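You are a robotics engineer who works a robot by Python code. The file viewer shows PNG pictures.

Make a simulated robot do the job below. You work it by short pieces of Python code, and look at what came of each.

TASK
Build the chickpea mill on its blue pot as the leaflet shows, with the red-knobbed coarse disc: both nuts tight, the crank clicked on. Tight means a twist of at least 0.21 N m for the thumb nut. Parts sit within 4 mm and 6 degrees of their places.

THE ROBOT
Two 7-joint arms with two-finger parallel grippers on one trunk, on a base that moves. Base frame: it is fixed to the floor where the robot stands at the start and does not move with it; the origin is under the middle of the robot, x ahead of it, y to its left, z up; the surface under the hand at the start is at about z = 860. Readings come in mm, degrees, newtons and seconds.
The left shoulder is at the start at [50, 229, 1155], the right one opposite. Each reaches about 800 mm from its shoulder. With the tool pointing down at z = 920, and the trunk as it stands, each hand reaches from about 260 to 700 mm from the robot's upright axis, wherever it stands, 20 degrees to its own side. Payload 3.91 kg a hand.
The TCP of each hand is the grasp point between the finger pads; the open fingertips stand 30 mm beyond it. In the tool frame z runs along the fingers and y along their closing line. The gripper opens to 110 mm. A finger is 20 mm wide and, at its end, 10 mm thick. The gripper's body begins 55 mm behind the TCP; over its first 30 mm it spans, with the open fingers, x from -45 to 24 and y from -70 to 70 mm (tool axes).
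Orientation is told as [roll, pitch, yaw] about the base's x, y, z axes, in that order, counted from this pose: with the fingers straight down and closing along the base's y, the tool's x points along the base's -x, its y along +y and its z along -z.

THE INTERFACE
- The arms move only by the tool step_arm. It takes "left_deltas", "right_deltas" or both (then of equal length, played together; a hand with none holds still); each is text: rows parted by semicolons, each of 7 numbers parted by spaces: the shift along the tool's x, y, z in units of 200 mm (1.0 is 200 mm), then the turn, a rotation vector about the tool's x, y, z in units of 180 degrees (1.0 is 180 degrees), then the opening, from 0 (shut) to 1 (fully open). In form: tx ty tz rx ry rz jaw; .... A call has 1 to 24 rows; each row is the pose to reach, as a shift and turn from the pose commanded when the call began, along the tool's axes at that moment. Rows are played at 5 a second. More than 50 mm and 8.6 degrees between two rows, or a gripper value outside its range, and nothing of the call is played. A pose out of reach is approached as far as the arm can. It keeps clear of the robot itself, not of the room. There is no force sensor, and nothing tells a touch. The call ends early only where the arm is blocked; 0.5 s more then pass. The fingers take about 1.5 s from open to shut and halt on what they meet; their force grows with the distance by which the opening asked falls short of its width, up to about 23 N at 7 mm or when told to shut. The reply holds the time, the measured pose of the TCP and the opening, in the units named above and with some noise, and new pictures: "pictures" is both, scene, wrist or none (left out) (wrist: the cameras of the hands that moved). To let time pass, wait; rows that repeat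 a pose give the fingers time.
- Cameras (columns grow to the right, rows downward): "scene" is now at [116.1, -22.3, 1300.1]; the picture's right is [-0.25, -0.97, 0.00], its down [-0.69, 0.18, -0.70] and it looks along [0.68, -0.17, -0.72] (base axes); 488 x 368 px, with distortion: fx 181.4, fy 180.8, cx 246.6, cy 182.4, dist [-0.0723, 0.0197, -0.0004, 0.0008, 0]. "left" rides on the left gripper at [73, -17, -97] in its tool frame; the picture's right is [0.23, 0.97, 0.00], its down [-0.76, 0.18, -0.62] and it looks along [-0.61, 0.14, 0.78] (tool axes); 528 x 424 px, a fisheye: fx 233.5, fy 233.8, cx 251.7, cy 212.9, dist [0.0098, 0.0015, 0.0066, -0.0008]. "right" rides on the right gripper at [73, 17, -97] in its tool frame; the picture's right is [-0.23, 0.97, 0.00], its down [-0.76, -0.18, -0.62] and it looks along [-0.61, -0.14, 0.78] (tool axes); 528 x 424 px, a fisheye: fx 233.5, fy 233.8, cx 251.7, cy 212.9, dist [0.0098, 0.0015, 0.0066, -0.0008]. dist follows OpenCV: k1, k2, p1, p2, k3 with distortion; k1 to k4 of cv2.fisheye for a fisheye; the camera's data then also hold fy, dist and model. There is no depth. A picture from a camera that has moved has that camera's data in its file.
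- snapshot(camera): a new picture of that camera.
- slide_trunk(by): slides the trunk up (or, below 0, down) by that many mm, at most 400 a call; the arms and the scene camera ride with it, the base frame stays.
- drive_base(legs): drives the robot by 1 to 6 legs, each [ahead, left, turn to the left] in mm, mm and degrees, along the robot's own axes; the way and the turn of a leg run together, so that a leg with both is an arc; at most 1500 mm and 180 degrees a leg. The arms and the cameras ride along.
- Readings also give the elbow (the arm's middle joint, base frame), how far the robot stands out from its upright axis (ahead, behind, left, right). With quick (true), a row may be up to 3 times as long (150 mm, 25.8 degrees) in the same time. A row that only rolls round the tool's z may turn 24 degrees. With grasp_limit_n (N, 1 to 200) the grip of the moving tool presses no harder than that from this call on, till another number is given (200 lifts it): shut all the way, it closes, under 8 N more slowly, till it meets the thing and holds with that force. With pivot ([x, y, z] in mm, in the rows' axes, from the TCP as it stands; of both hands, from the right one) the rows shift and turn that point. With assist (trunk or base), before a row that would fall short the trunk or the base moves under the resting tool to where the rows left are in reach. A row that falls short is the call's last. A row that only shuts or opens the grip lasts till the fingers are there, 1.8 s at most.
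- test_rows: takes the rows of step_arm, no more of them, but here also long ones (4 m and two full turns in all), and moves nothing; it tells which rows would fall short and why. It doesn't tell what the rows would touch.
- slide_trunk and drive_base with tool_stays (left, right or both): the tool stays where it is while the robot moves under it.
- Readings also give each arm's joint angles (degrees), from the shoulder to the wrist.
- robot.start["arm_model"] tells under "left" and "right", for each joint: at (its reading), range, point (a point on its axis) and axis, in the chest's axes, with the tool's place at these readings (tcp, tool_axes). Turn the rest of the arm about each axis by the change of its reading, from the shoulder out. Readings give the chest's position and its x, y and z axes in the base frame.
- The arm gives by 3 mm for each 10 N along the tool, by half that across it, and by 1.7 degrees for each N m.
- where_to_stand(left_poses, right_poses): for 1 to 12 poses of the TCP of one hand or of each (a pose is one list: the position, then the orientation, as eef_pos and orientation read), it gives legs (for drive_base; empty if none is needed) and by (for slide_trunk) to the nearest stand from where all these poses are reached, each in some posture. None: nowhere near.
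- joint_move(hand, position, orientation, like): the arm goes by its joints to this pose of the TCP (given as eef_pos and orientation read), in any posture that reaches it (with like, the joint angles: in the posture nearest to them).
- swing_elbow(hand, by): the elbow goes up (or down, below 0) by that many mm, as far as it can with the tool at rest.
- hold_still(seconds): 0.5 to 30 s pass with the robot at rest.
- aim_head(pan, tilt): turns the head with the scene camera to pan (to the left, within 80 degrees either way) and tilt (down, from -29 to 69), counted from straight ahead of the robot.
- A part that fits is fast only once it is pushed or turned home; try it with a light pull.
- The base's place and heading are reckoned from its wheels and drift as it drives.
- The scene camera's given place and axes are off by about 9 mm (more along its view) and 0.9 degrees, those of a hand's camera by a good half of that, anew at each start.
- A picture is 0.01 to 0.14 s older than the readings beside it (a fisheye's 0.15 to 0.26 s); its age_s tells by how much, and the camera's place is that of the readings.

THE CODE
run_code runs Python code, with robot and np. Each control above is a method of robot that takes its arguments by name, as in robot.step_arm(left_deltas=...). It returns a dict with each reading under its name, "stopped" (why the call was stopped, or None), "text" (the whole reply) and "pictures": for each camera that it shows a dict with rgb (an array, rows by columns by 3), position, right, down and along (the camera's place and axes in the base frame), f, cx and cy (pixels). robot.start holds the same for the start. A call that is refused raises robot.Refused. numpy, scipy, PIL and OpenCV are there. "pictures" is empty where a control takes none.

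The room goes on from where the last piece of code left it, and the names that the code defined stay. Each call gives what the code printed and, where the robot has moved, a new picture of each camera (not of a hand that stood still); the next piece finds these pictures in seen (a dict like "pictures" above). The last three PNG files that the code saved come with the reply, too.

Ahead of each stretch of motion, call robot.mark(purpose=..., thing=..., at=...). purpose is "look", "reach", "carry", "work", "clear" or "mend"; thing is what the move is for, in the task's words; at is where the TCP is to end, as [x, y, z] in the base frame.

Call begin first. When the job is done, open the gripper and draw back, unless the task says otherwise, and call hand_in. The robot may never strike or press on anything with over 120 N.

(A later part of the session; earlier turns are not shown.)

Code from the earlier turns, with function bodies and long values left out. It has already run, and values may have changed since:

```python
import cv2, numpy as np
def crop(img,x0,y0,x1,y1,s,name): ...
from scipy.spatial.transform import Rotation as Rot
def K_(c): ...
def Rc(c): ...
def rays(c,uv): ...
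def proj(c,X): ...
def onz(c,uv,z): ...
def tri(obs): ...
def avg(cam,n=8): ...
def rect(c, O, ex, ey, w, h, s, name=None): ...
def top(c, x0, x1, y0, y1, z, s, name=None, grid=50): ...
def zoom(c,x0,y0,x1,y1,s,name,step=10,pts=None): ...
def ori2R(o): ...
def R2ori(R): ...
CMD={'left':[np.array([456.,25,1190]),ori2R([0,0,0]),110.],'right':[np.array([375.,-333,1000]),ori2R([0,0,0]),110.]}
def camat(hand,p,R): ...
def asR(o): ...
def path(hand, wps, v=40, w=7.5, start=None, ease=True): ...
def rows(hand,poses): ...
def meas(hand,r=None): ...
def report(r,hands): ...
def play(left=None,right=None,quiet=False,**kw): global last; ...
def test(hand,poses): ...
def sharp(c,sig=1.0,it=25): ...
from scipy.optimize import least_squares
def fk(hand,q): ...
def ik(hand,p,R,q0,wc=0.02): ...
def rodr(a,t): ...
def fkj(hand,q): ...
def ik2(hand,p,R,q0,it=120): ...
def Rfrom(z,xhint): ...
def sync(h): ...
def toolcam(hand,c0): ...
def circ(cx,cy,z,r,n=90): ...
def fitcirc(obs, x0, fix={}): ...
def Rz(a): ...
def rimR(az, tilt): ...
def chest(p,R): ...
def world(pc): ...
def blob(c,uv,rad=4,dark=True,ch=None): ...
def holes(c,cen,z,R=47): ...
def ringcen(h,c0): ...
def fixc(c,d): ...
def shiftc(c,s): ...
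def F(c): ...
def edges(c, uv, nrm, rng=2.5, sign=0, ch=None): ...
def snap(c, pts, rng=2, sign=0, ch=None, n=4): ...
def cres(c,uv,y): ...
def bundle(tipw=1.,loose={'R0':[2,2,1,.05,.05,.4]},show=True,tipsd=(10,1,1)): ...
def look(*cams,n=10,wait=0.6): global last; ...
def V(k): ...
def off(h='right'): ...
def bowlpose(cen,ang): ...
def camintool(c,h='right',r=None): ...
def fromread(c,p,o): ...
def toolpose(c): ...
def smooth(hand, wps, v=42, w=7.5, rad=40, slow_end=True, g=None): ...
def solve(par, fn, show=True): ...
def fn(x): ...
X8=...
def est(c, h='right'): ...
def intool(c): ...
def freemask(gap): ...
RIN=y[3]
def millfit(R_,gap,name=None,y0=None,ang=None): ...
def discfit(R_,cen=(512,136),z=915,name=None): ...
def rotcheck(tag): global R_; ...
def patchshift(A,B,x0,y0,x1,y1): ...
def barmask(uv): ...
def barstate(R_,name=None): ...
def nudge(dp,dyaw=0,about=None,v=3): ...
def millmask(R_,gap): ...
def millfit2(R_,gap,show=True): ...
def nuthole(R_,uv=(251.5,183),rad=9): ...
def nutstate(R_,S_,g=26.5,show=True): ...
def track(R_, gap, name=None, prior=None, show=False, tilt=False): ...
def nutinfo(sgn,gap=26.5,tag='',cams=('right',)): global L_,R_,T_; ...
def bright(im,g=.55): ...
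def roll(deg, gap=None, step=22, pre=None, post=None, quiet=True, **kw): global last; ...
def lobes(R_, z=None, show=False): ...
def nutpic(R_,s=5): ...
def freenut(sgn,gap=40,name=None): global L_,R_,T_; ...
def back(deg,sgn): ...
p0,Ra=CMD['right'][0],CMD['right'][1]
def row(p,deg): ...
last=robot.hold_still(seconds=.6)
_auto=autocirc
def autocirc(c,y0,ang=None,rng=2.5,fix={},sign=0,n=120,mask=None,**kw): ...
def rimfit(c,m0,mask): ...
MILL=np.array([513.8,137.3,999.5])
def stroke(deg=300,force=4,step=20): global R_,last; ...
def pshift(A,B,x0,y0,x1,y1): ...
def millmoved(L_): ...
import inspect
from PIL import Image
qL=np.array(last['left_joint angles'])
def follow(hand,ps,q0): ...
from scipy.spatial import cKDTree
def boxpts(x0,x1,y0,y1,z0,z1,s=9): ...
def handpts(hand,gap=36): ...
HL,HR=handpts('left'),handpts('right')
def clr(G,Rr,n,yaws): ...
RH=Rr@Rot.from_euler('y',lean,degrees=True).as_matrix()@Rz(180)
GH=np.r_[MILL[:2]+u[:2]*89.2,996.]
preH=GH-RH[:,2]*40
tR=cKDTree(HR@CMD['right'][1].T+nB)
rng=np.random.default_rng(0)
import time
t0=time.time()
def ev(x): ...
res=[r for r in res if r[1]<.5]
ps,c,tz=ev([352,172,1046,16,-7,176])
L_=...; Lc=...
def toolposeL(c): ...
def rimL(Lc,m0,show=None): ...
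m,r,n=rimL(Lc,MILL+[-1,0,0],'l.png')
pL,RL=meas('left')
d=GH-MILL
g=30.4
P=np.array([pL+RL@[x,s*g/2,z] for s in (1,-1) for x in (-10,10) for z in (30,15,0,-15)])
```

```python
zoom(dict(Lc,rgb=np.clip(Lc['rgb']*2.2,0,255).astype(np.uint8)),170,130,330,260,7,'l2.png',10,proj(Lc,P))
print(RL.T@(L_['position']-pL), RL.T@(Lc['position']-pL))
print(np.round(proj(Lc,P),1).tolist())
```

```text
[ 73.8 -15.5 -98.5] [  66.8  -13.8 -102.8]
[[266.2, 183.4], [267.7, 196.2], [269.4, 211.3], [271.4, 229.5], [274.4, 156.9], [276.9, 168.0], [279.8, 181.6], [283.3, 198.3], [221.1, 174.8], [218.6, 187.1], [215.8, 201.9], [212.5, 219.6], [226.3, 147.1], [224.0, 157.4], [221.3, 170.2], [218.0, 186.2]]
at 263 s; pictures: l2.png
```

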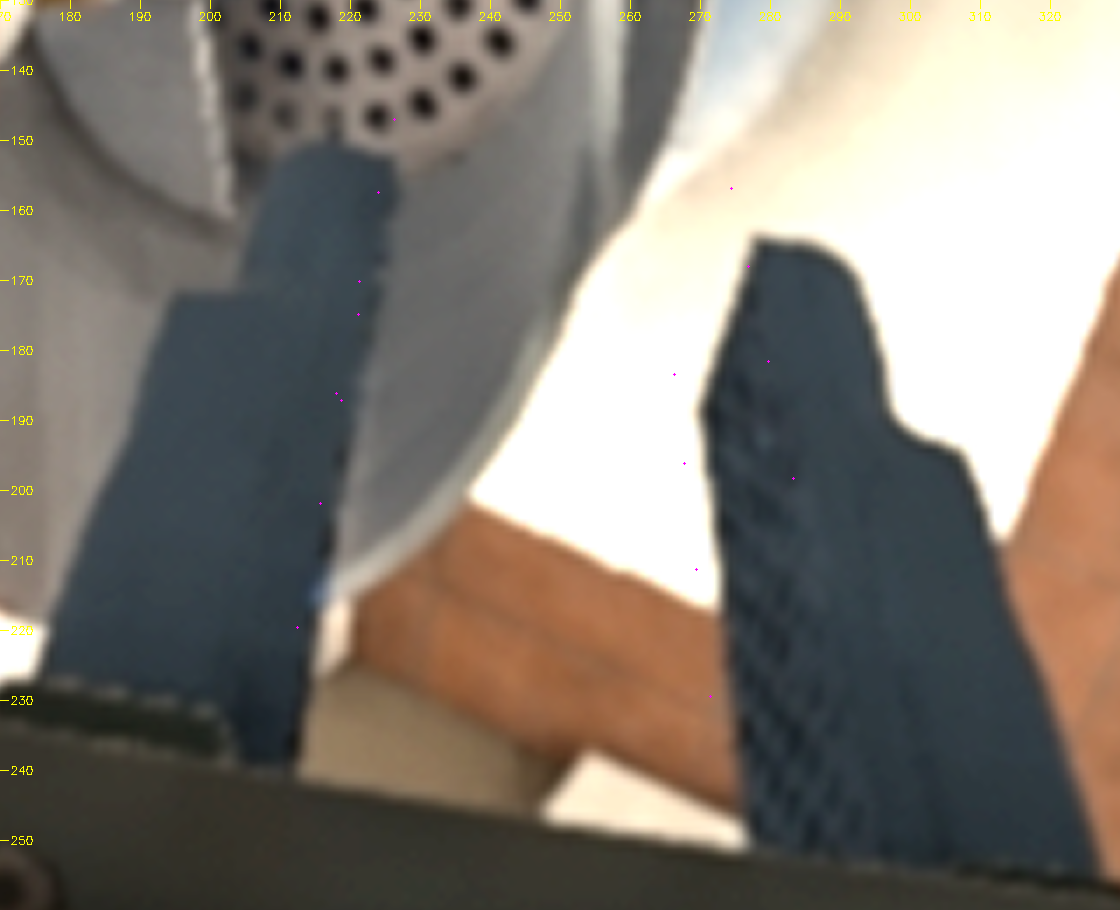

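```python
GH2=GH+RH[:,1]*1.5
play(left=path('left',[(GH2,RH,20,16)]))
L_=look('left'); Lc=fixc(L_,X8['dL'])
m,r,n=rimL(Lc,MILL+[-2,0,0]); print(m,r,n)
pL,RL=meas('left'); print('wall in tool',RL.T@(m+GH-MILL-pL),'cam',RL.T@(Lc['position']-pL))
g=last['left_finger_gap']
P=np.array([pL+RL@[x,s*g/2,z] for s in (1,-1) for x in (-10,10) for z in (30,15,0,-15)])
zoom(dict(Lc,rgb=np.clip(Lc['rgb']*2.2,0,255).astype(np.uint8)),170,130,330,260,7,'l2.png',10,proj(Lc,P))
```

```text
left pos [424.9 144.3 996.8] ori [-27.    0.   85.9] gap 20.5 err [1.4 0.7 1.5] [ 0.  -0.  -0.1] j [  92.5   29.9  -91.8  133.3 -115.2   81.8  -12.3] t 263.8
[511.3 137.3 999.2] 0.2966715777546471 63
wall in tool [1.  2.4 0.3] cam [  66.5  -13.5 -100.8]
at 264 s; pictures: scene, left, l2.png
```

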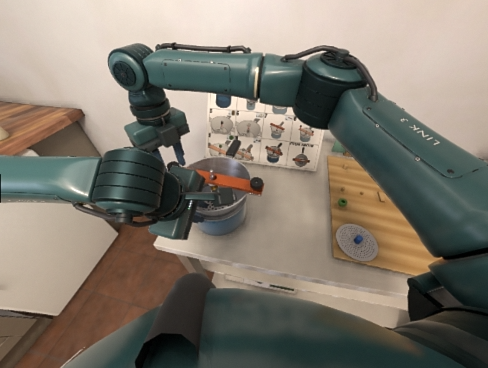

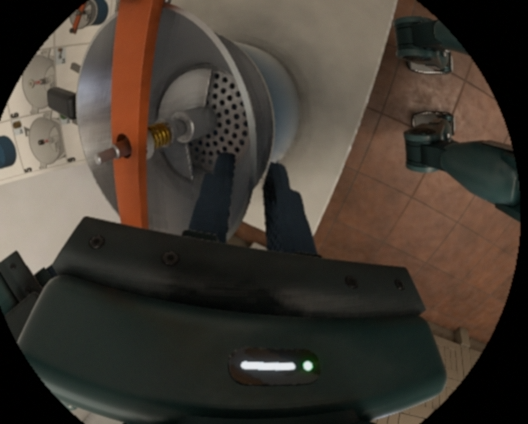

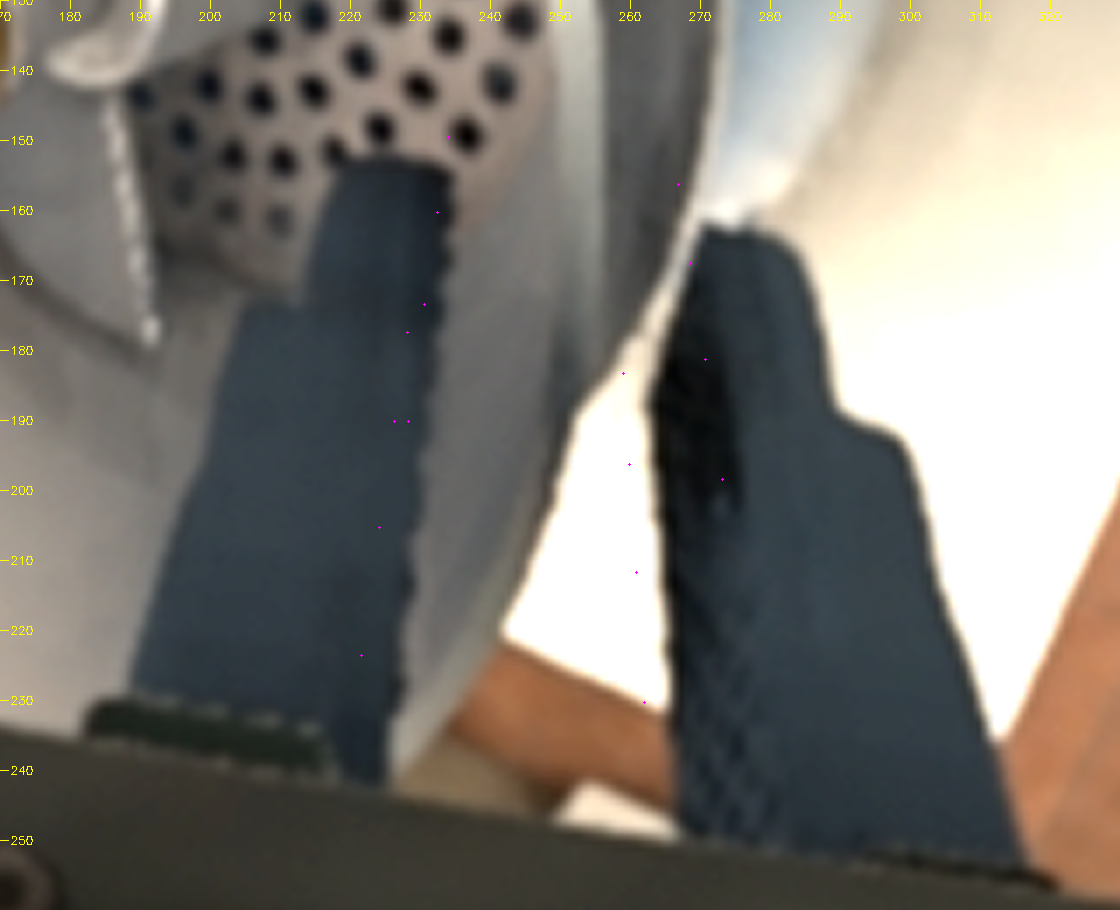

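```python
R0=look('right',wait=0); Ta=track(R0,38,show=True); ca=lobes(R0); print('nut',ca)
robot.mark(purpose='work',thing='bowl rim (steady the mill)',at=GH2.round(0).tolist())
last=robot.step_arm(left_deltas='0 0 0 0 0 0 0',grasp_limit_n=200); CMD['left'][2]=0
L_,R_=look('left','right',wait=.5); report(last,['left','right'])
Tb=track(R_,38,show=True); cb=lobes(R_); print('nut',cb)
LH0=L_
zoom(R_,150,100,400,280,5,'r.png',20)
```

```text
rim rel [-8.23, -103.15, -40.76] 74 0.17 bar off 1.10 yaw -4.52 dw 0.32 [7, 12] res 0.06 abs [513.2, 138.4, 1000.1]
nut (array([1.7, 0.8]), np.float64(-6.709242244398027), np.float64(0.40071648411482447))
left pos [423.4 143.7 995.9] ori [-26.2  -0.3  85.8] gap 3.8 err [-0.1  0.1  0.6] [ 0.4  0.8 -0.2] j [  92.7   29.7  -91.6  132.7 -114.    82.   -12.9] t 265.6
right pos [ 522.5  239.1 1039.3] ori [   0.1   -0.2 -120.3] gap 37.4 err [ 2.  -0.1 -3.7] [-0.2  0.  -0.3] j [  99.2   -2.9  -90.6   65.5   98.8  -93.  -147.2] t 265.6
rim rel [-8.44, -101.53, -39.94] 64 0.17 bar off 0.58 yaw -3.74 dw 0.05 [3, 13] res 0.10 abs [513.3, 140.0, 1000.7]
nut (array([ 1.7, -2.3]), np.float64(-8.583480732408374), np.float64(0.41744608299310093))
at 266 s; pictures: scene, left, r.png
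```

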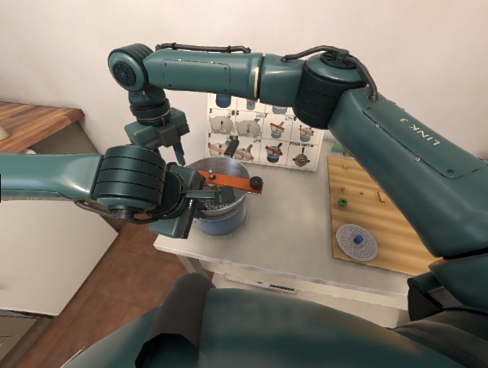

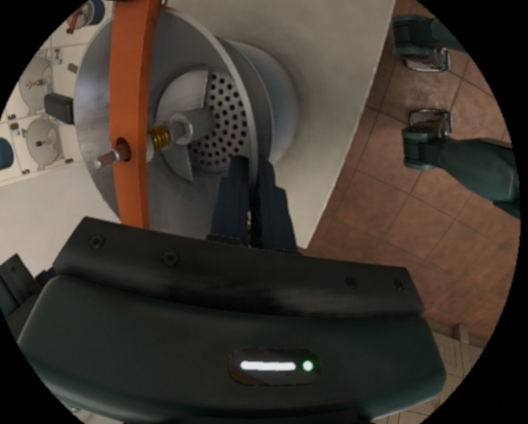

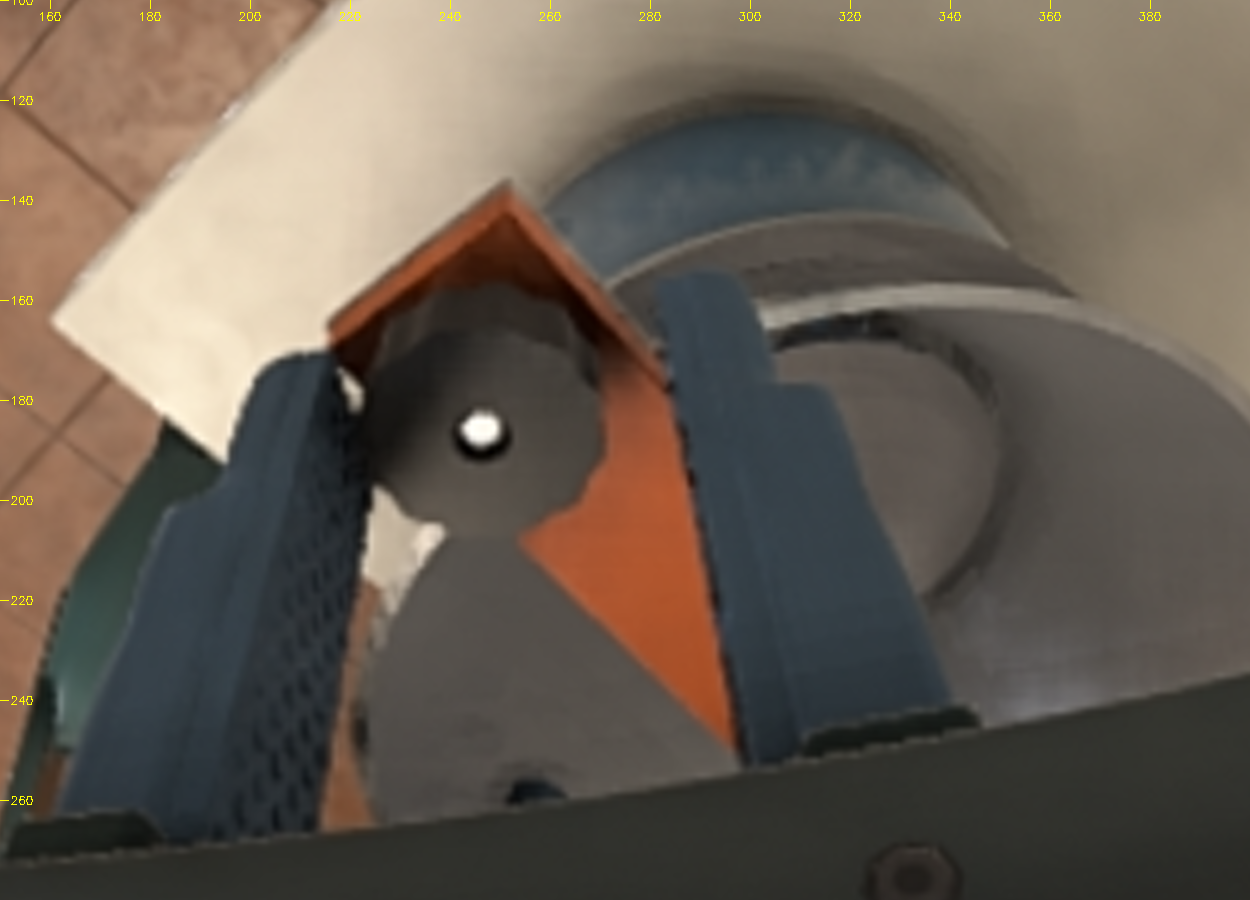

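```python
Rn=Rz(-1.1)@rimR(176,25.7)[0]@Rz(180)
play(left=[(CMD['left'][0],Rn,0)])
L_,R_=look('left','right',wait=.5); report(last,['left','right'])
Tb=track(R_,38,show=True); cb=lobes(R_); print('nut',cb)
print('pot shift',pshift(R0,R_,280,120,330,140))
zoom(R_,150,100,400,280,5,'r.png',20)
```

```text
left pos [423.9 145.5 996.5] ori [-25.6  -0.2  84.9] gap 3.7 err [0.4 1.9 1.2] [0.2 0.1 0. ] j [  92.8   30.   -91.4  132.3 -113.    81.6  -14.4] t 266.2
left pos [423.9 145.5 996.5] ori [-25.6  -0.2  84.9] gap 3.7 err [0.4 1.9 1.2] [0.2 0.1 0. ] j [  92.8   29.9  -91.4  132.4 -113.    81.7  -14.4] t 266.7
right pos [ 522.2  239.3 1039.5] ori [   0.1   -0.1 -120.3] gap 37.4 err [ 1.7  0.1 -3.5] [-0.1 -0.  -0.3] j [  99.2   -2.9  -90.6   65.5   98.8  -93.  -147.2] t 266.7
rim rel [-8.33, -101.86, -41.0] 67 0.16 bar off 0.30 yaw -4.49 dw 0.05 [4, 13] res 0.09 abs [513.1, 139.7, 999.9]
nut (array([ 2.5, -0.9]), np.float64(-7.305351235587444), np.float64(0.3496692990093118))
pot shift [np.float64(-0.125), np.float64(-0.125), 0.99]
at 267 s; pictures: scene, r.png
```

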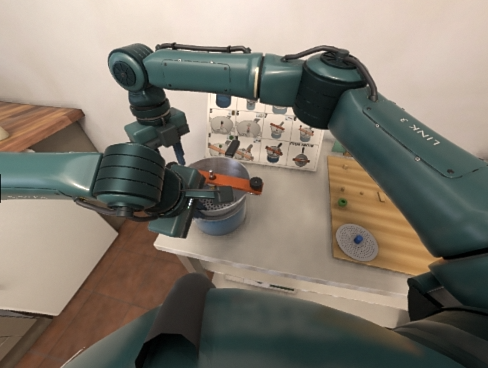

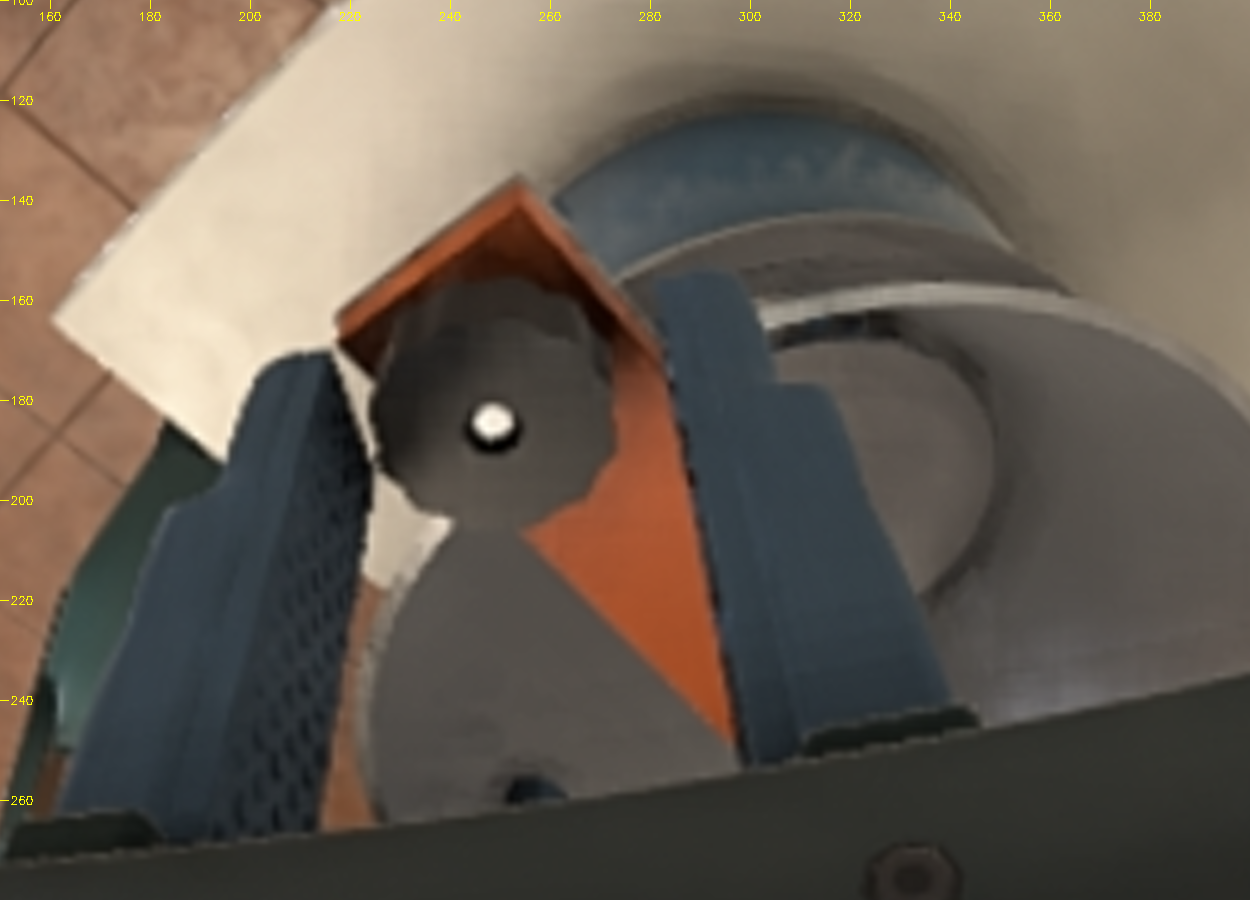

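```python
def yawnow(n=12):
    global last
    ys=[];js=[];ls=[]
    for i in range(n):
        last=robot.snapshot(camera='right') if False else last
        r=robot.snapshot(camera='right'); c=r['pictures']['right']; ys.append(R2ori(toolpose(c)[1])[2])
        if 'right_orientation' in r: js.append(r['right_orientation'][2])
    return np.mean(ys),np.std(ys),(np.mean(js) if js else None)
print(yawnow())
robot.mark(purpose='work',thing='left thumb nut (tighten)',at=[522,240,1041])
last=robot.step_arm(right_deltas='0 0 0 0 0 0 0',grasp_limit_n=200); CMD['right'][2]=0
A,LA=look('right','left',wait=.5); y0=yawnow(); report(last,['left','right']); a=lobes(A); print(a,y0)
roll(30,step=10)
R_,L_=look('right','left',wait=.5); y1=yawnow(); report(last,['left','right']); b=lobes(R_); print(b,y1)
Image.fromarray(np.hstack([nutpic(A,8),nutpic(R_,8)])).save('r.png')
```

```text
(np.float64(-120.24990295195629), np.float64(1.4210854715202004e-14), None)
left pos [424.  145.4 996.5] ori [-25.6  -0.2  84.8] gap 3.7 err [0.5 1.8 1.2] [ 0.2  0.1 -0.1] j [  92.8   30.   -91.4  132.3 -113.    81.5  -14.6] t 268.0
right pos [ 519.2  240.4 1040.5] ori [   0.1   -0.1 -120.3] gap 26.9 err [-1.3  1.2 -2.5] [-0.1 -0.  -0.3] j [  99.2   -2.9  -90.5   65.6   98.8  -93.  -147.2] t 268.0
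(array([2.4, 0.4]), np.float64(-8.595025612741685), np.float64(0.30567390195827604)) (np.float64(-120.27705978371905), np.float64(0.0), None)
left pos [424.3 145.6 996.5] ori [-25.6  -0.1  84.5] gap 3.7 err [0.8 2.  1.2] [ 0.1  0.1 -0.4] j [  92.8   30.1  -91.3  132.3 -112.8   81.4  -15. ] t 269.5
right pos [ 521.2  239.2 1039.4] ori [   0.1    0.3 -149.9] gap 26.3 err [ 0.7  0.  -3.6] [ 0.1 -0.3  0.1] j [ 100.3   -2.8  -91.9   65.9  100.1  -92.  -117.6] t 269.5
(array([3.1, 0.5]), np.float64(11.567223306794757), np.float64(0.24653797979377726)) (np.float64(-149.8348808985336), np.float64(0.0), None)
at 269 s; pictures: scene, right, r.png
```

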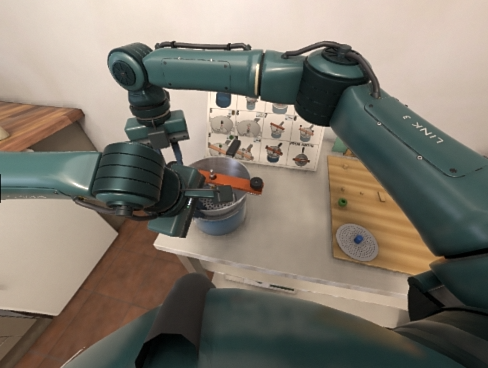

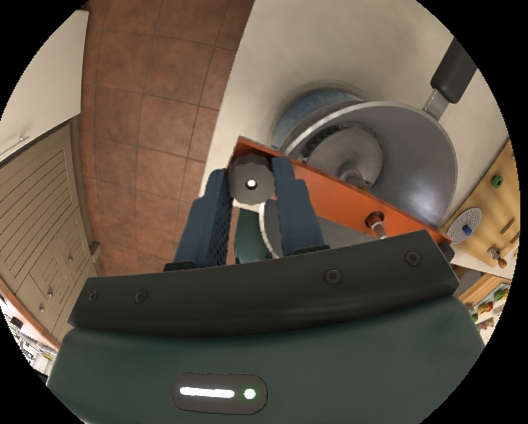

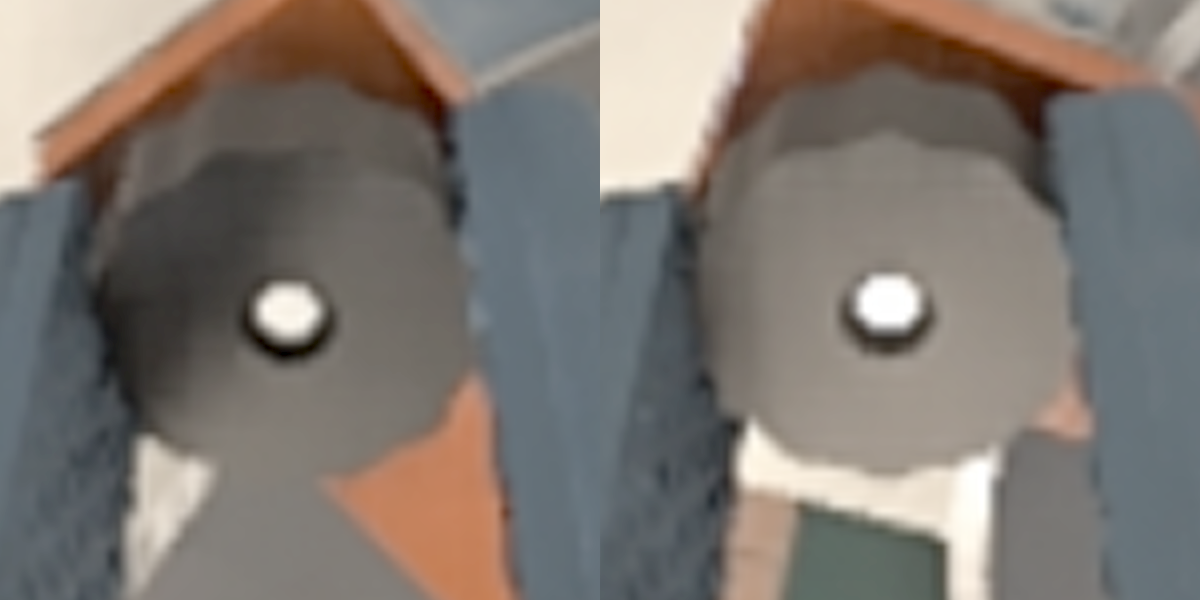

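```python
A=R_; a=b
roll(20,step=10)
R_,L_=look('right','left',wait=.5); y2=yawnow(1); report(last,['left','right']); b=lobes(R_); print(b,y2[0])
Tb=track(R_,26.3,show=True)
Image.fromarray(np.hstack([nutpic(A,8),nutpic(R_,8)])).save('r.png')
```

```text
left pos [424.2 145.6 996.5] ori [-25.6  -0.1  84.4] gap 3.7 err [0.7 2.  1.2] [ 0.1  0.1 -0.5] j [  93.1   30.1  -91.   132.3 -112.4   81.5  -15.2] t 270.7
right pos [ 520.6  239.2 1041.4] ori [  -0.1    0.2 -170. ] gap 27.0 err [ 0.1  0.  -1.6] [ 0.1 -0.2  0. ] j [101.5  -2.7 -93.4  66.1 101.9 -91.  -97.6] t 270.7
(array([3.7, 0.5]), np.float64(-1.8952225389246546), np.float64(0.3352193312517089)) -169.96843248244926
rim rel [-7.24, -103.05, -40.35] 83 0.12 bar off 0.49 yaw -5.33 dw 0.10 [40, 31] res 0.10 abs [513.3, 137.3, 1001.2]
at 271 s; pictures: scene, right, r.png
```

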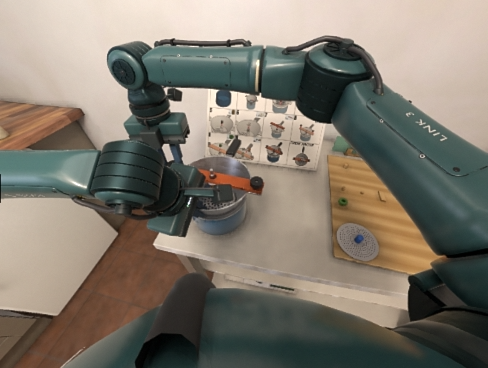

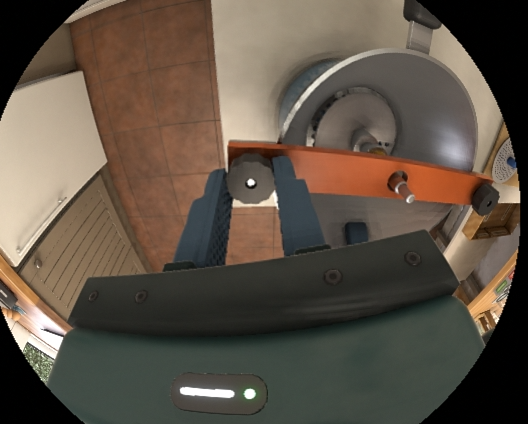

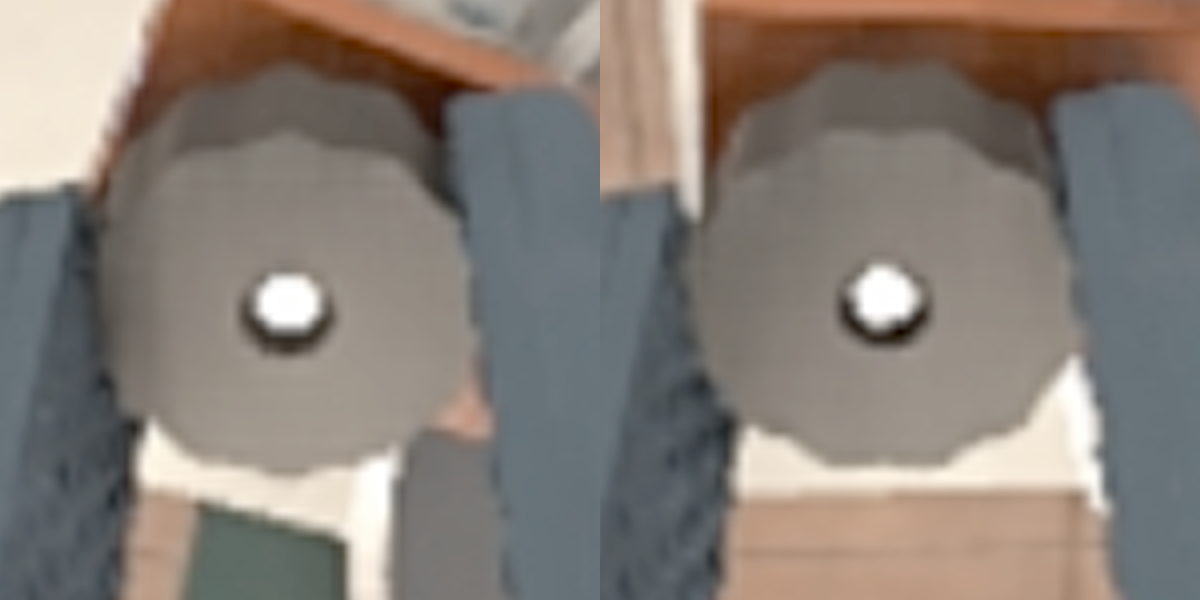

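```python
import cv2
def rotfit(A,B,mask,dist=900):
    # small rotation of a hand camera between two pictures, from far background (tool axes)
    a=cv2.cvtColor(A['rgb'],cv2.COLOR_RGB2GRAY); b=cv2.cvtColor(B['rgb'],cv2.COLOR_RGB2GRAY)
    b=np.clip(b*(a[mask>0].mean()/b[mask>0].mean()),0,255).astype(np.uint8)
    p=cv2.goodFeaturesToTrack(a,300,.01,7,mask=mask); q,st,er=cv2.calcOpticalFlowPyrLK(a,b,p,None,winSize=(17,17),maxLevel=1)
    p=p[st[:,0]==1,0]; q=q[st[:,0]==1,0]; c=intool(A); ra,rb=rays(c,p),rays(c,q); ra/=np.linalg.norm(ra,axis=1)[:,None]; rb/=np.linalg.norm(rb,axis=1)[:,None]
    s=least_squares(lambda w:(Rot.from_rotvec(np.radians(w)).apply(rb)-ra).ravel()*233,[0,0,0],loss='cauchy',f_scale=.15)
    return s.x.round(3),len(p),round(float(np.median(np.abs(s.fun))),3)
A,LA=look('right','left',wait=0,n=16); pa=meas('right'); la=meas('left')
last=robot.step_arm(right_deltas='0 0 0 0 0 0 %.4f'%(38/110)); CMD['right'][2]=38
R_,L_=look('right','left',wait=.5,n=16); report(last,['left','right'])
mk=np.zeros((424,528),np.uint8); mk[10:265,10:160]=255; mk[5:120,160:215]=255
yy,xx=np.mgrid[:424,:528]; mk[np.hypot(xx-251.7,yy-212.9)>250]=0
print('right recoil',rotfit(A,R_,mk))
mkL=np.zeros((424,528),np.uint8); mkL[10:250,380:520]=255; mkL[np.hypot(xx-251.7,yy-212.9)>250]=0
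print('left recoil',rotfit(LA,L_,mkL))
print(lobes(A),lobes(R_)); Tb=track(R_,38,show=True)
```

```text
left pos [424.1 145.3 996.5] ori [-25.6  -0.2  84.6] gap 3.7 err [0.6 1.7 1.2] [ 0.2  0.1 -0.3] j [  93.1   30.1  -91.   132.3 -112.4   81.6  -15. ] t 271.9
right pos [ 522.   238.5 1040.4] ori [  -0.1    0.2 -170. ] gap 38.1 err [ 1.5 -0.7 -2.6] [ 0.1 -0.2  0. ] j [101.5  -2.6 -93.4  66.1 101.9 -91.1 -97.7] t 271.9
right recoil (array([-0. ,  0. ,  0.1]), 90, 0.105)
left recoil (array([ 0. , -0.1, -0.1]), 52, 0.043)
(array([3.7, 0.5]), np.float64(-1.8991272207684793), np.float64(0.33410456173716097)) (array([ 2.4, -0.7]), np.float64(-1.0832457284206363), np.float64(0.30955542201120345))
rim rel [-8.39, -102.16, -40.41] 94 0.13 bar off 0.37 yaw -5.09 dw 0.13 [36, 26] res 0.12 abs [513.4, 136.7, 999.5]
at 272 s; pictures: scene, right
```

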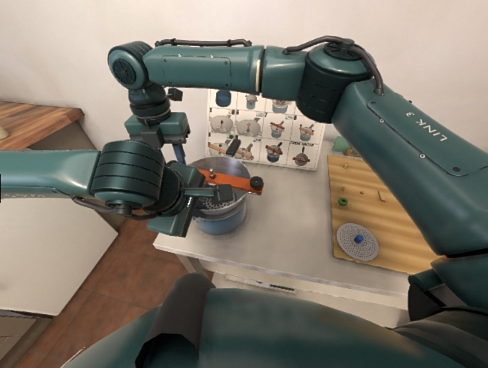

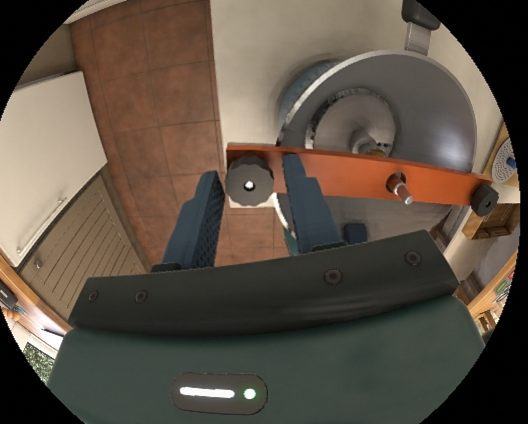

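```python
np.set_printoptions(precision=2,suppress=True)
play(right=path('right',[(CMD['right'][0]+[.5,.7,0],Rz(45)@CMD['right'][1],None,40,8)]),quiet=True)
R0=look('right',wait=.4); T0=track(R0,38,show=True); p0=lobes(R0,17.3); print('before',p0,last['right_orientation'])
last=robot.step_arm(right_deltas='0 0 0 0 0 0 0',grasp_limit_n=200); CMD['right'][2]=0
roll(40,step=20,pictures='wrist'); first=last; report(last,['left','right'])
B0=first['pictures']['right']; print('age',B0.get('age_s'))
A=look('right',wait=.5); report(last,['left','right']); p1=lobes(A,17.3); print('after',p1)
print('first picture to settled',rotfit(B0,A,mk))
last=robot.step_arm(right_deltas='0 0 0 0 0 0 %.4f'%(38/110)); CMD['right'][2]=38
R_=look('right',wait=.4); report(last,['left','right'])
print('recoil',rotfit(A,R_,mk)); p2=lobes(R_,17.3); print(p2); Tb=track(R_,38,show=True)
print('nut turned by',(p2[1]-p0[1]+40+15)%30-15,'bar turned (cw)',T0['th']-Tb['th'])
```

```text
Traceback (most recent call last):
  File "code127", line 3, in <module>
    R0=look('right',wait=.4); T0=track(R0,38,show=True); p0=lobes(R0,17.3); print('before',p0,last['right_orientation'])
  File "code28", line 4, in look
    if wait: last=robot.hold_still(seconds=wait)
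                  ~~~~~~~~~~~~~~~~^^^^^^^^^^^^^^
Refused: 0.4 is not a number from 0.5 to 30
at 273 s; pictures: scene, right
```

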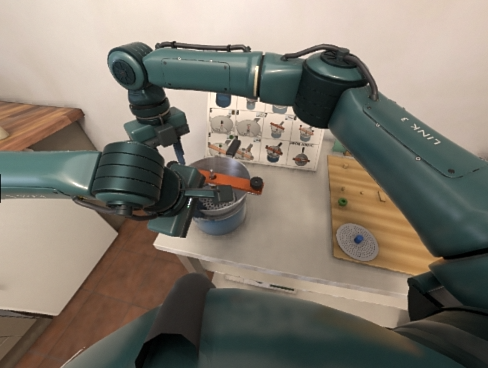

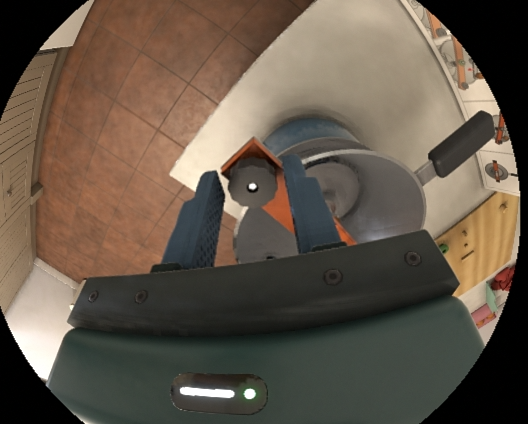

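```python
R0=look('right',wait=0); T0=track(R0,38,show=True); p0=lobes(R0,17.3); print('before',p0,last['right_orientation'])
if np.hypot(*p0[0])<2.2:
    last=robot.step_arm(right_deltas='0 0 0 0 0 0 0',grasp_limit_n=200); CMD['right'][2]=0
    roll(40,step=20,pictures='wrist'); first=last; report(last,['left','right'])
    B0=first['pictures']['right']; print('age',B0.get('age_s'))
    A=look('right',wait=.5); report(last,['left','right']); p1=lobes(A,17.3); print('after',p1)
    print('first picture to settled',rotfit(B0,A,mk))
    last=robot.step_arm(right_deltas='0 0 0 0 0 0 %.4f'%(38/110)); CMD['right'][2]=38
    R_=look('right',wait=.5); report(last,['left','right'])
    print('recoil',rotfit(A,R_,mk)); p2=lobes(R_,17.3); print(p2); Tb=track(R_,38,show=True)
    print('nut turned by',(p2[1]-p0[1]+40+15)%30-15,'bar turned (cw)',T0['th']-Tb['th'])
```

```text
rim rel [-4.92, -104.13, -40.35] 72 0.17 bar off 0.33 yaw -3.05 dw 0.09 [6, 8] res 0.10 abs [516.5, 137.6, 1000.2]
before (array([-0.75,  0.5 ]), np.float64(11.496739037177962), np.float64(0.3638803369866424)) [0.1, 0.2, -125.2]
left pos [424.  145.2 996.5] ori [-25.6  -0.2  84.6] gap 3.7 err [0.52 1.58 1.18] [ 0.21  0.08 -0.3 ] j [  93.    30.1  -91.1  132.4 -112.5   81.6  -14.9] t 275.5
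right pos [ 522.3  240.4 1040.3] ori [   0.     0.2 -164.9] gap 26.7 err [ 1.3   0.51 -2.69] [ 0.05 -0.19  0.1 ] j [ 100.6   -3.1  -92.3   65.2  100.7  -91.9 -103.2] t 275.5
age 0.218
left pos [423.9 145.2 996.4] ori [-25.6  -0.2  84.6] gap 3.7 err [0.42 1.58 1.08] [ 0.21  0.08 -0.3 ] j [  93.    30.1  -91.1  132.4 -112.5   81.6  -14.8] t 276.0
right pos [ 522.2  240.5 1040.3] ori [   0.     0.2 -164.9] gap 26.7 err [ 1.2   0.61 -2.69] [ 0.05 -0.19  0.1 ] j [ 100.6   -3.1  -92.3   65.2  100.7  -91.9 -103.2] t 276.0
after (array([-0.5 ,  0.27]), np.float64(5.517083483433557), np.float64(0.3156304621257961))
first picture to settled (array([-0.02,  0.  ,  0.02]), 72, 0.057)
left pos [423.9 145.2 996.5] ori [-25.6  -0.3  84.7] gap 3.7 err [0.42 1.58 1.18] [ 0.31  0.07 -0.2 ] j [  93.    30.   -91.1  132.3 -112.6   81.6  -14.8] t 277.7
right pos [ 520.6  241.  1040.3] ori [   0.1    0.1 -165.4] gap 37.9 err [-0.4   1.11 -2.69] [-0.07 -0.12 -0.4 ] j [ 100.6   -3.3  -92.3   64.9  100.7  -92.  -102.7] t 277.7
recoil (array([-0.01,  0.01,  0.53]), 79, 0.15)
(array([-0.24,  1.21]), np.float64(2.5117505726435314), np.float64(0.17765362856891342))
rim rel [-8.89, -104.62, -40.94] 99 0.14 bar off 0.38 yaw -4.92 dw 0.09 [38, 26] res 0.10 abs [514.2, 136.2, 999.0]
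nut turned by 1.0150115354655682 bar turned (cw) 1.873693463154623
at 278 s; pictures: scene, right
```

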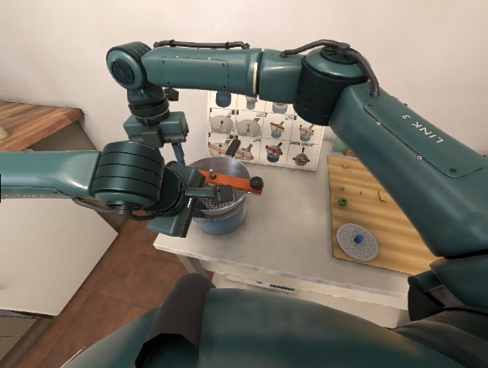

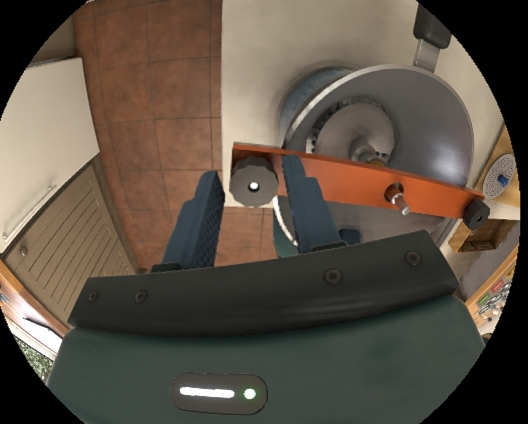

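```python
pL,RL=meas('left'); tL=cKDTree(handpts('left',4)@RL.T+pL)
nA=np.array([504.3,33.4,1042.5]); p=CMD['right'][0]
ps=smooth('right',[(p+[2,0,34],[0,0,192],42),([535,137,1085],[0,0,180],42),(nA+[2,0,36],[0,0,166],42),(nA,[0,0,165],42)],v=36,rad=22)
for q,R,g in ps: print(q.round(0),round(R2ori(R)[2]),'clr %.0f'%tL.query(HR@R.T+q)[0].min())
r=test('right',ps)
```

```text
[ 522.  240. 1061.] -167 clr 30
[ 526.  215. 1079.] -171 clr 35
[ 530.  182. 1081.] -175 clr 35
[ 533.  149. 1084.] -179 clr 40
[ 529.  116. 1084.] 177 clr 40
[ 520.   84. 1082.] 173 clr 37
[ 512.   52. 1080.] 169 clr 35
[ 505.   33. 1057.] 165 clr 27
[ 504.   33. 1042.] 165 clr 26
every row is in reach
at 278 s; pictures: scene
```

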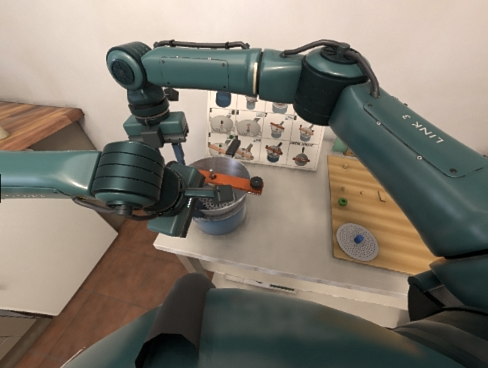

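```python
ps=smooth('right',[(p+[1,0,44],[0,0,192],42),([535,137,1092],[0,0,180],42),(nA+[1,0,46],[0,0,166],42),(nA,[0,0,165],42)],v=30,rad=22)
print([q.round(0).tolist() for q,R,g in ps])
robot.mark(purpose='reach',thing='right thumb nut',at=nA.round(0).tolist())
play(right=ps)
R0=look('right'); T0=track(R0,42,show=True); nrm,al=T0['dirs']; s=T0['m']-al*103.8; zt=-(T0['m'][2]+23.1)
p0=lobes(R0,zt); print('stud',s,T0['Ru'].T@s,'zt',zt,p0)
zoom(R0,150,100,400,280,5,'r.png',20)
```

```text
[[521.0, 240.0, 1059.0], [523.0, 231.0, 1084.0], [527.0, 204.0, 1089.0], [530.0, 175.0, 1090.0], [533.0, 147.0, 1091.0], [530.0, 119.0, 1091.0], [522.0, 91.0, 1090.0], [514.0, 64.0, 1090.0], [507.0, 38.0, 1083.0], [505.0, 33.0, 1055.0], [504.0, 33.0, 1042.0]]
right pos [ 503.9   33.3 1038.8] ori [ -0.1   0.2 164.7] gap 41.9 err [-0.4 -0.1 -3.7] [ 0.04 -0.22 -0.3 ] j [104.8  35.7 -93.3 114.8 102.9 -89.9 -62.2] t 280.3
rim rel [7.56, 102.19, -40.81] 122 0.15 bar off 0.40 yaw -4.79 dw 0.06 [35, 23] res 0.11 abs [511.6, 136.5, 998.7]
stud [ -1.12  -1.25 -40.81] [-0.75  1.5  40.81] zt 17.714383816187627 (array([-1.95,  1.36]), np.float64(-10.535558298877374), np.float64(0.31410650556484493))
at 281 s; pictures: scene, right, r.png
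```

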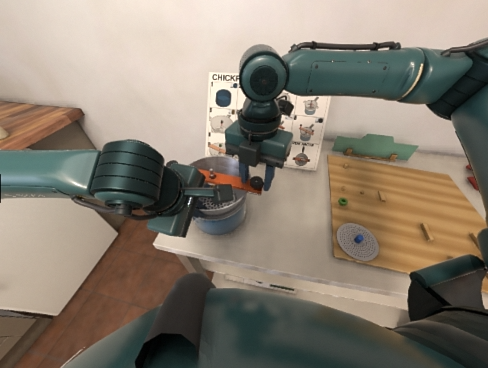

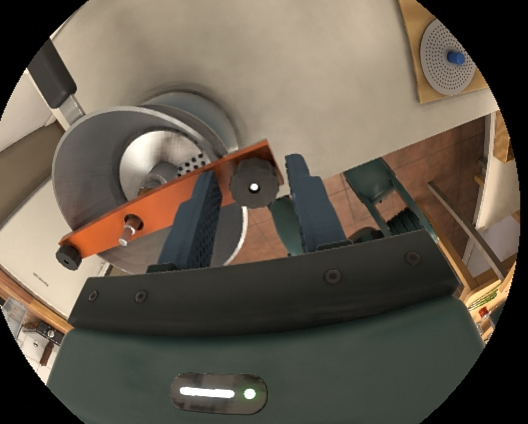

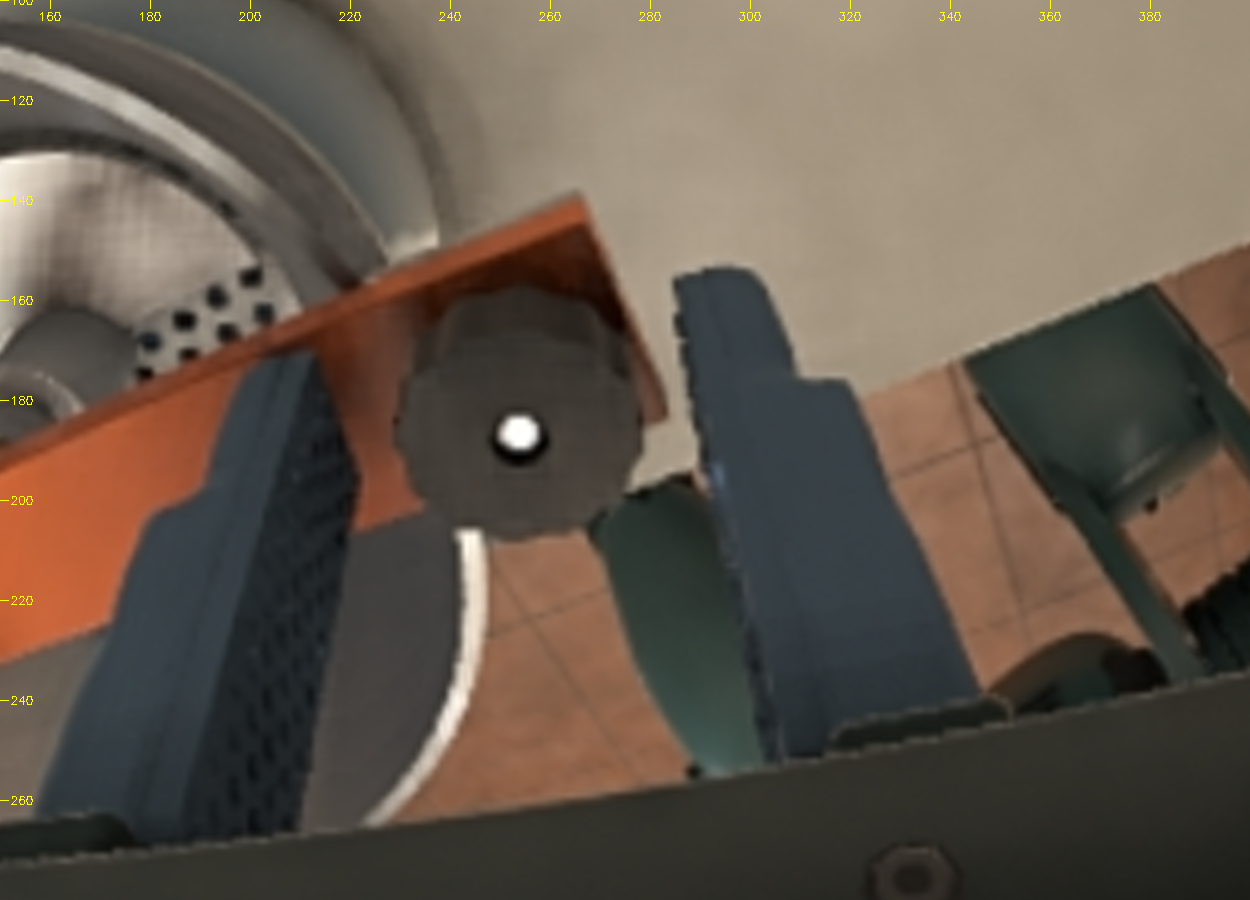

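```python
print([(y,round(tL.query(HR@ori2R([0,0,y]).T+[503,32,1040])[0].min())) for y in (175,170,165,150,140,130,125,120,115,110)])
play(right=[(CMD['right'][0]+[-1.0,-.8,0],Rz(4)@CMD['right'][1],36)],quiet=True)
R0=look('right',wait=.5); T0=track(R0,36,show=True); zt=-(T0['m'][2]+23.1); p0=lobes(R0,zt); print('before',p0,last['right_orientation'])
def firm(deg,zt):
    global last,A,R_,Tb
    last=robot.step_arm(right_deltas='0 0 0 0 0 0 0',grasp_limit_n=200); CMD['right'][2]=0
    roll(deg,step=16)
    A=look('right',wait=.5); report(last,['left','right']); p1=lobes(A,zt); print('after',p1)
    last=robot.step_arm(right_deltas='0 0 0 0 0 0 %.4f'%(38/110)); CMD['right'][2]=38
    R_=look('right',wait=.5); report(last,['right'])
    mk2=np.zeros((424,528),np.uint8); mk2[5:225,335:520]=255; mk2[np.hypot(xx-251.7,yy-212.9)>250]=0
    print('recoil',rotfit(A,R_,mk2)); p2=lobes(R_,zt); print(p2); Tb=track(R_,38,show=True); return p2
if np.hypot(*p0[0])<2.2:
    robot.mark(purpose='work',thing='right thumb nut (tighten)',at=nA.round(0).tolist())
    p2=firm(42,zt); print('nut turned by (mod 30)',(p2[1]-p0[1]+42)%30)
```

```text
[(175, 13), (170, 19), (165, 24), (150, 38), (140, 34), (130, 25), (125, 20), (120, 14), (115, 10), (110, 11)]
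rim rel [8.66, 102.9, -41.49] 135 0.11 bar off 0.48 yaw -4.84 dw 0.07 [36, 23] res 0.12 abs [513.1, 135.6, 998.5]
before (array([-1.01,  0.14]), np.float64(-11.843342912004415), np.float64(0.3998823671975488)) [-0.1, 0.2, 168.9]
left pos [423.9 145.1 996.5] ori [-25.6  -0.3  84.7] gap 3.7 err [0.42 1.48 1.18] [ 0.31  0.07 -0.2 ] j [  92.8   30.1  -91.3  132.3 -112.8   81.5  -14.8] t 284.5
right pos [ 503.4   34.1 1040.5] ori [  0.    0.3 127.2] gap 26.8 err [ 0.1  1.5 -2. ] [-0.24 -0.18  0.2 ] j [107.4  35.4 -96.5 114.9 104.3 -87.7 -24.9] t 284.5
after (array([-0.69, -0.1 ]), np.float64(-0.46103866421137146), np.float64(0.3216202188446232))
right pos [ 503.1   33.3 1041. ] ori [  0.    0.3 126.7] gap 38.2 err [-0.2  0.7 -1.5] [-0.24 -0.18 -0.3 ] j [107.4  35.4 -96.5 114.8 104.3 -87.7 -24.4] t 285.5
recoil (array([-0.02, -0.03,  0.49]), 97, 0.048)
(array([-0.68,  0.64]), np.float64(-1.1095290463471421), np.float64(0.31709249224472474))
rim rel [8.37, 102.54, -40.74] 82 0.1 bar off 0.49 yaw -4.58 dw 0.12 [5, 13] res 0.09 abs [511.9, 136.5, 1001.2]
nut turned by (mod 30) 22.733813865657275
at 286 s; pictures: scene, right
```

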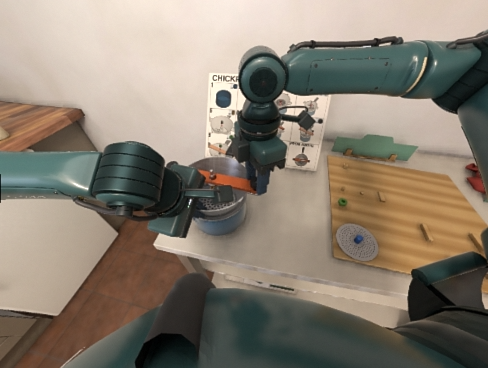

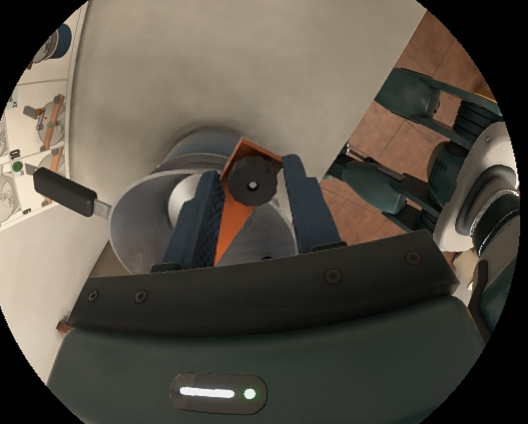

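```python
L_=look('left',wait=0,n=16)
Image.fromarray(bright(zoom(L_,170,10,320,190,7,None,10),.6)).save('l.png')
Image.fromarray(bright(zoom(R0,40,70,270,200,6,None,10),.8)).save('r.png')
Image.fromarray(bright(zoom(R_,90,100,290,220,6,None,10),.8)).save('r2.png')
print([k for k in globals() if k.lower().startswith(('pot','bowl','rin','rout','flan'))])
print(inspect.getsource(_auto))
```

```text
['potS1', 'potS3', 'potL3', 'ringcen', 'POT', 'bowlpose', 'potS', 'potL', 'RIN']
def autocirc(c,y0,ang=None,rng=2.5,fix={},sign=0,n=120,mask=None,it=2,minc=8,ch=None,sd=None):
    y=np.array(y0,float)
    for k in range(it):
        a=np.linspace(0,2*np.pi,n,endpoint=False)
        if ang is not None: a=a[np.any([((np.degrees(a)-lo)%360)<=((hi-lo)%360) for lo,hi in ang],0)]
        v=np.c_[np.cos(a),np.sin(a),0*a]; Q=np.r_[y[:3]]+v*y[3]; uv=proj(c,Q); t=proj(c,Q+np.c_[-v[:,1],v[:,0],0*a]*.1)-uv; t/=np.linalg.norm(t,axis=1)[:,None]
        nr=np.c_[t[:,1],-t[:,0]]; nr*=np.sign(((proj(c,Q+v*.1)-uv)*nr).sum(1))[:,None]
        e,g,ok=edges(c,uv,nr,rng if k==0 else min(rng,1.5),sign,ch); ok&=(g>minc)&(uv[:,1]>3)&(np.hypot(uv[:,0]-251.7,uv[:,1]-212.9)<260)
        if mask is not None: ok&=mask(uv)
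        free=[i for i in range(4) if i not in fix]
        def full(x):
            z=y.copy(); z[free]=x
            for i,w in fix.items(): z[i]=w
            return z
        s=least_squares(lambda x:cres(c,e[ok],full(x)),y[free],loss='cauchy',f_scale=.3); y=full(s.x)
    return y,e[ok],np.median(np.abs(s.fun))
at 286 s; pictures: l.png, r.png, r2.png
```

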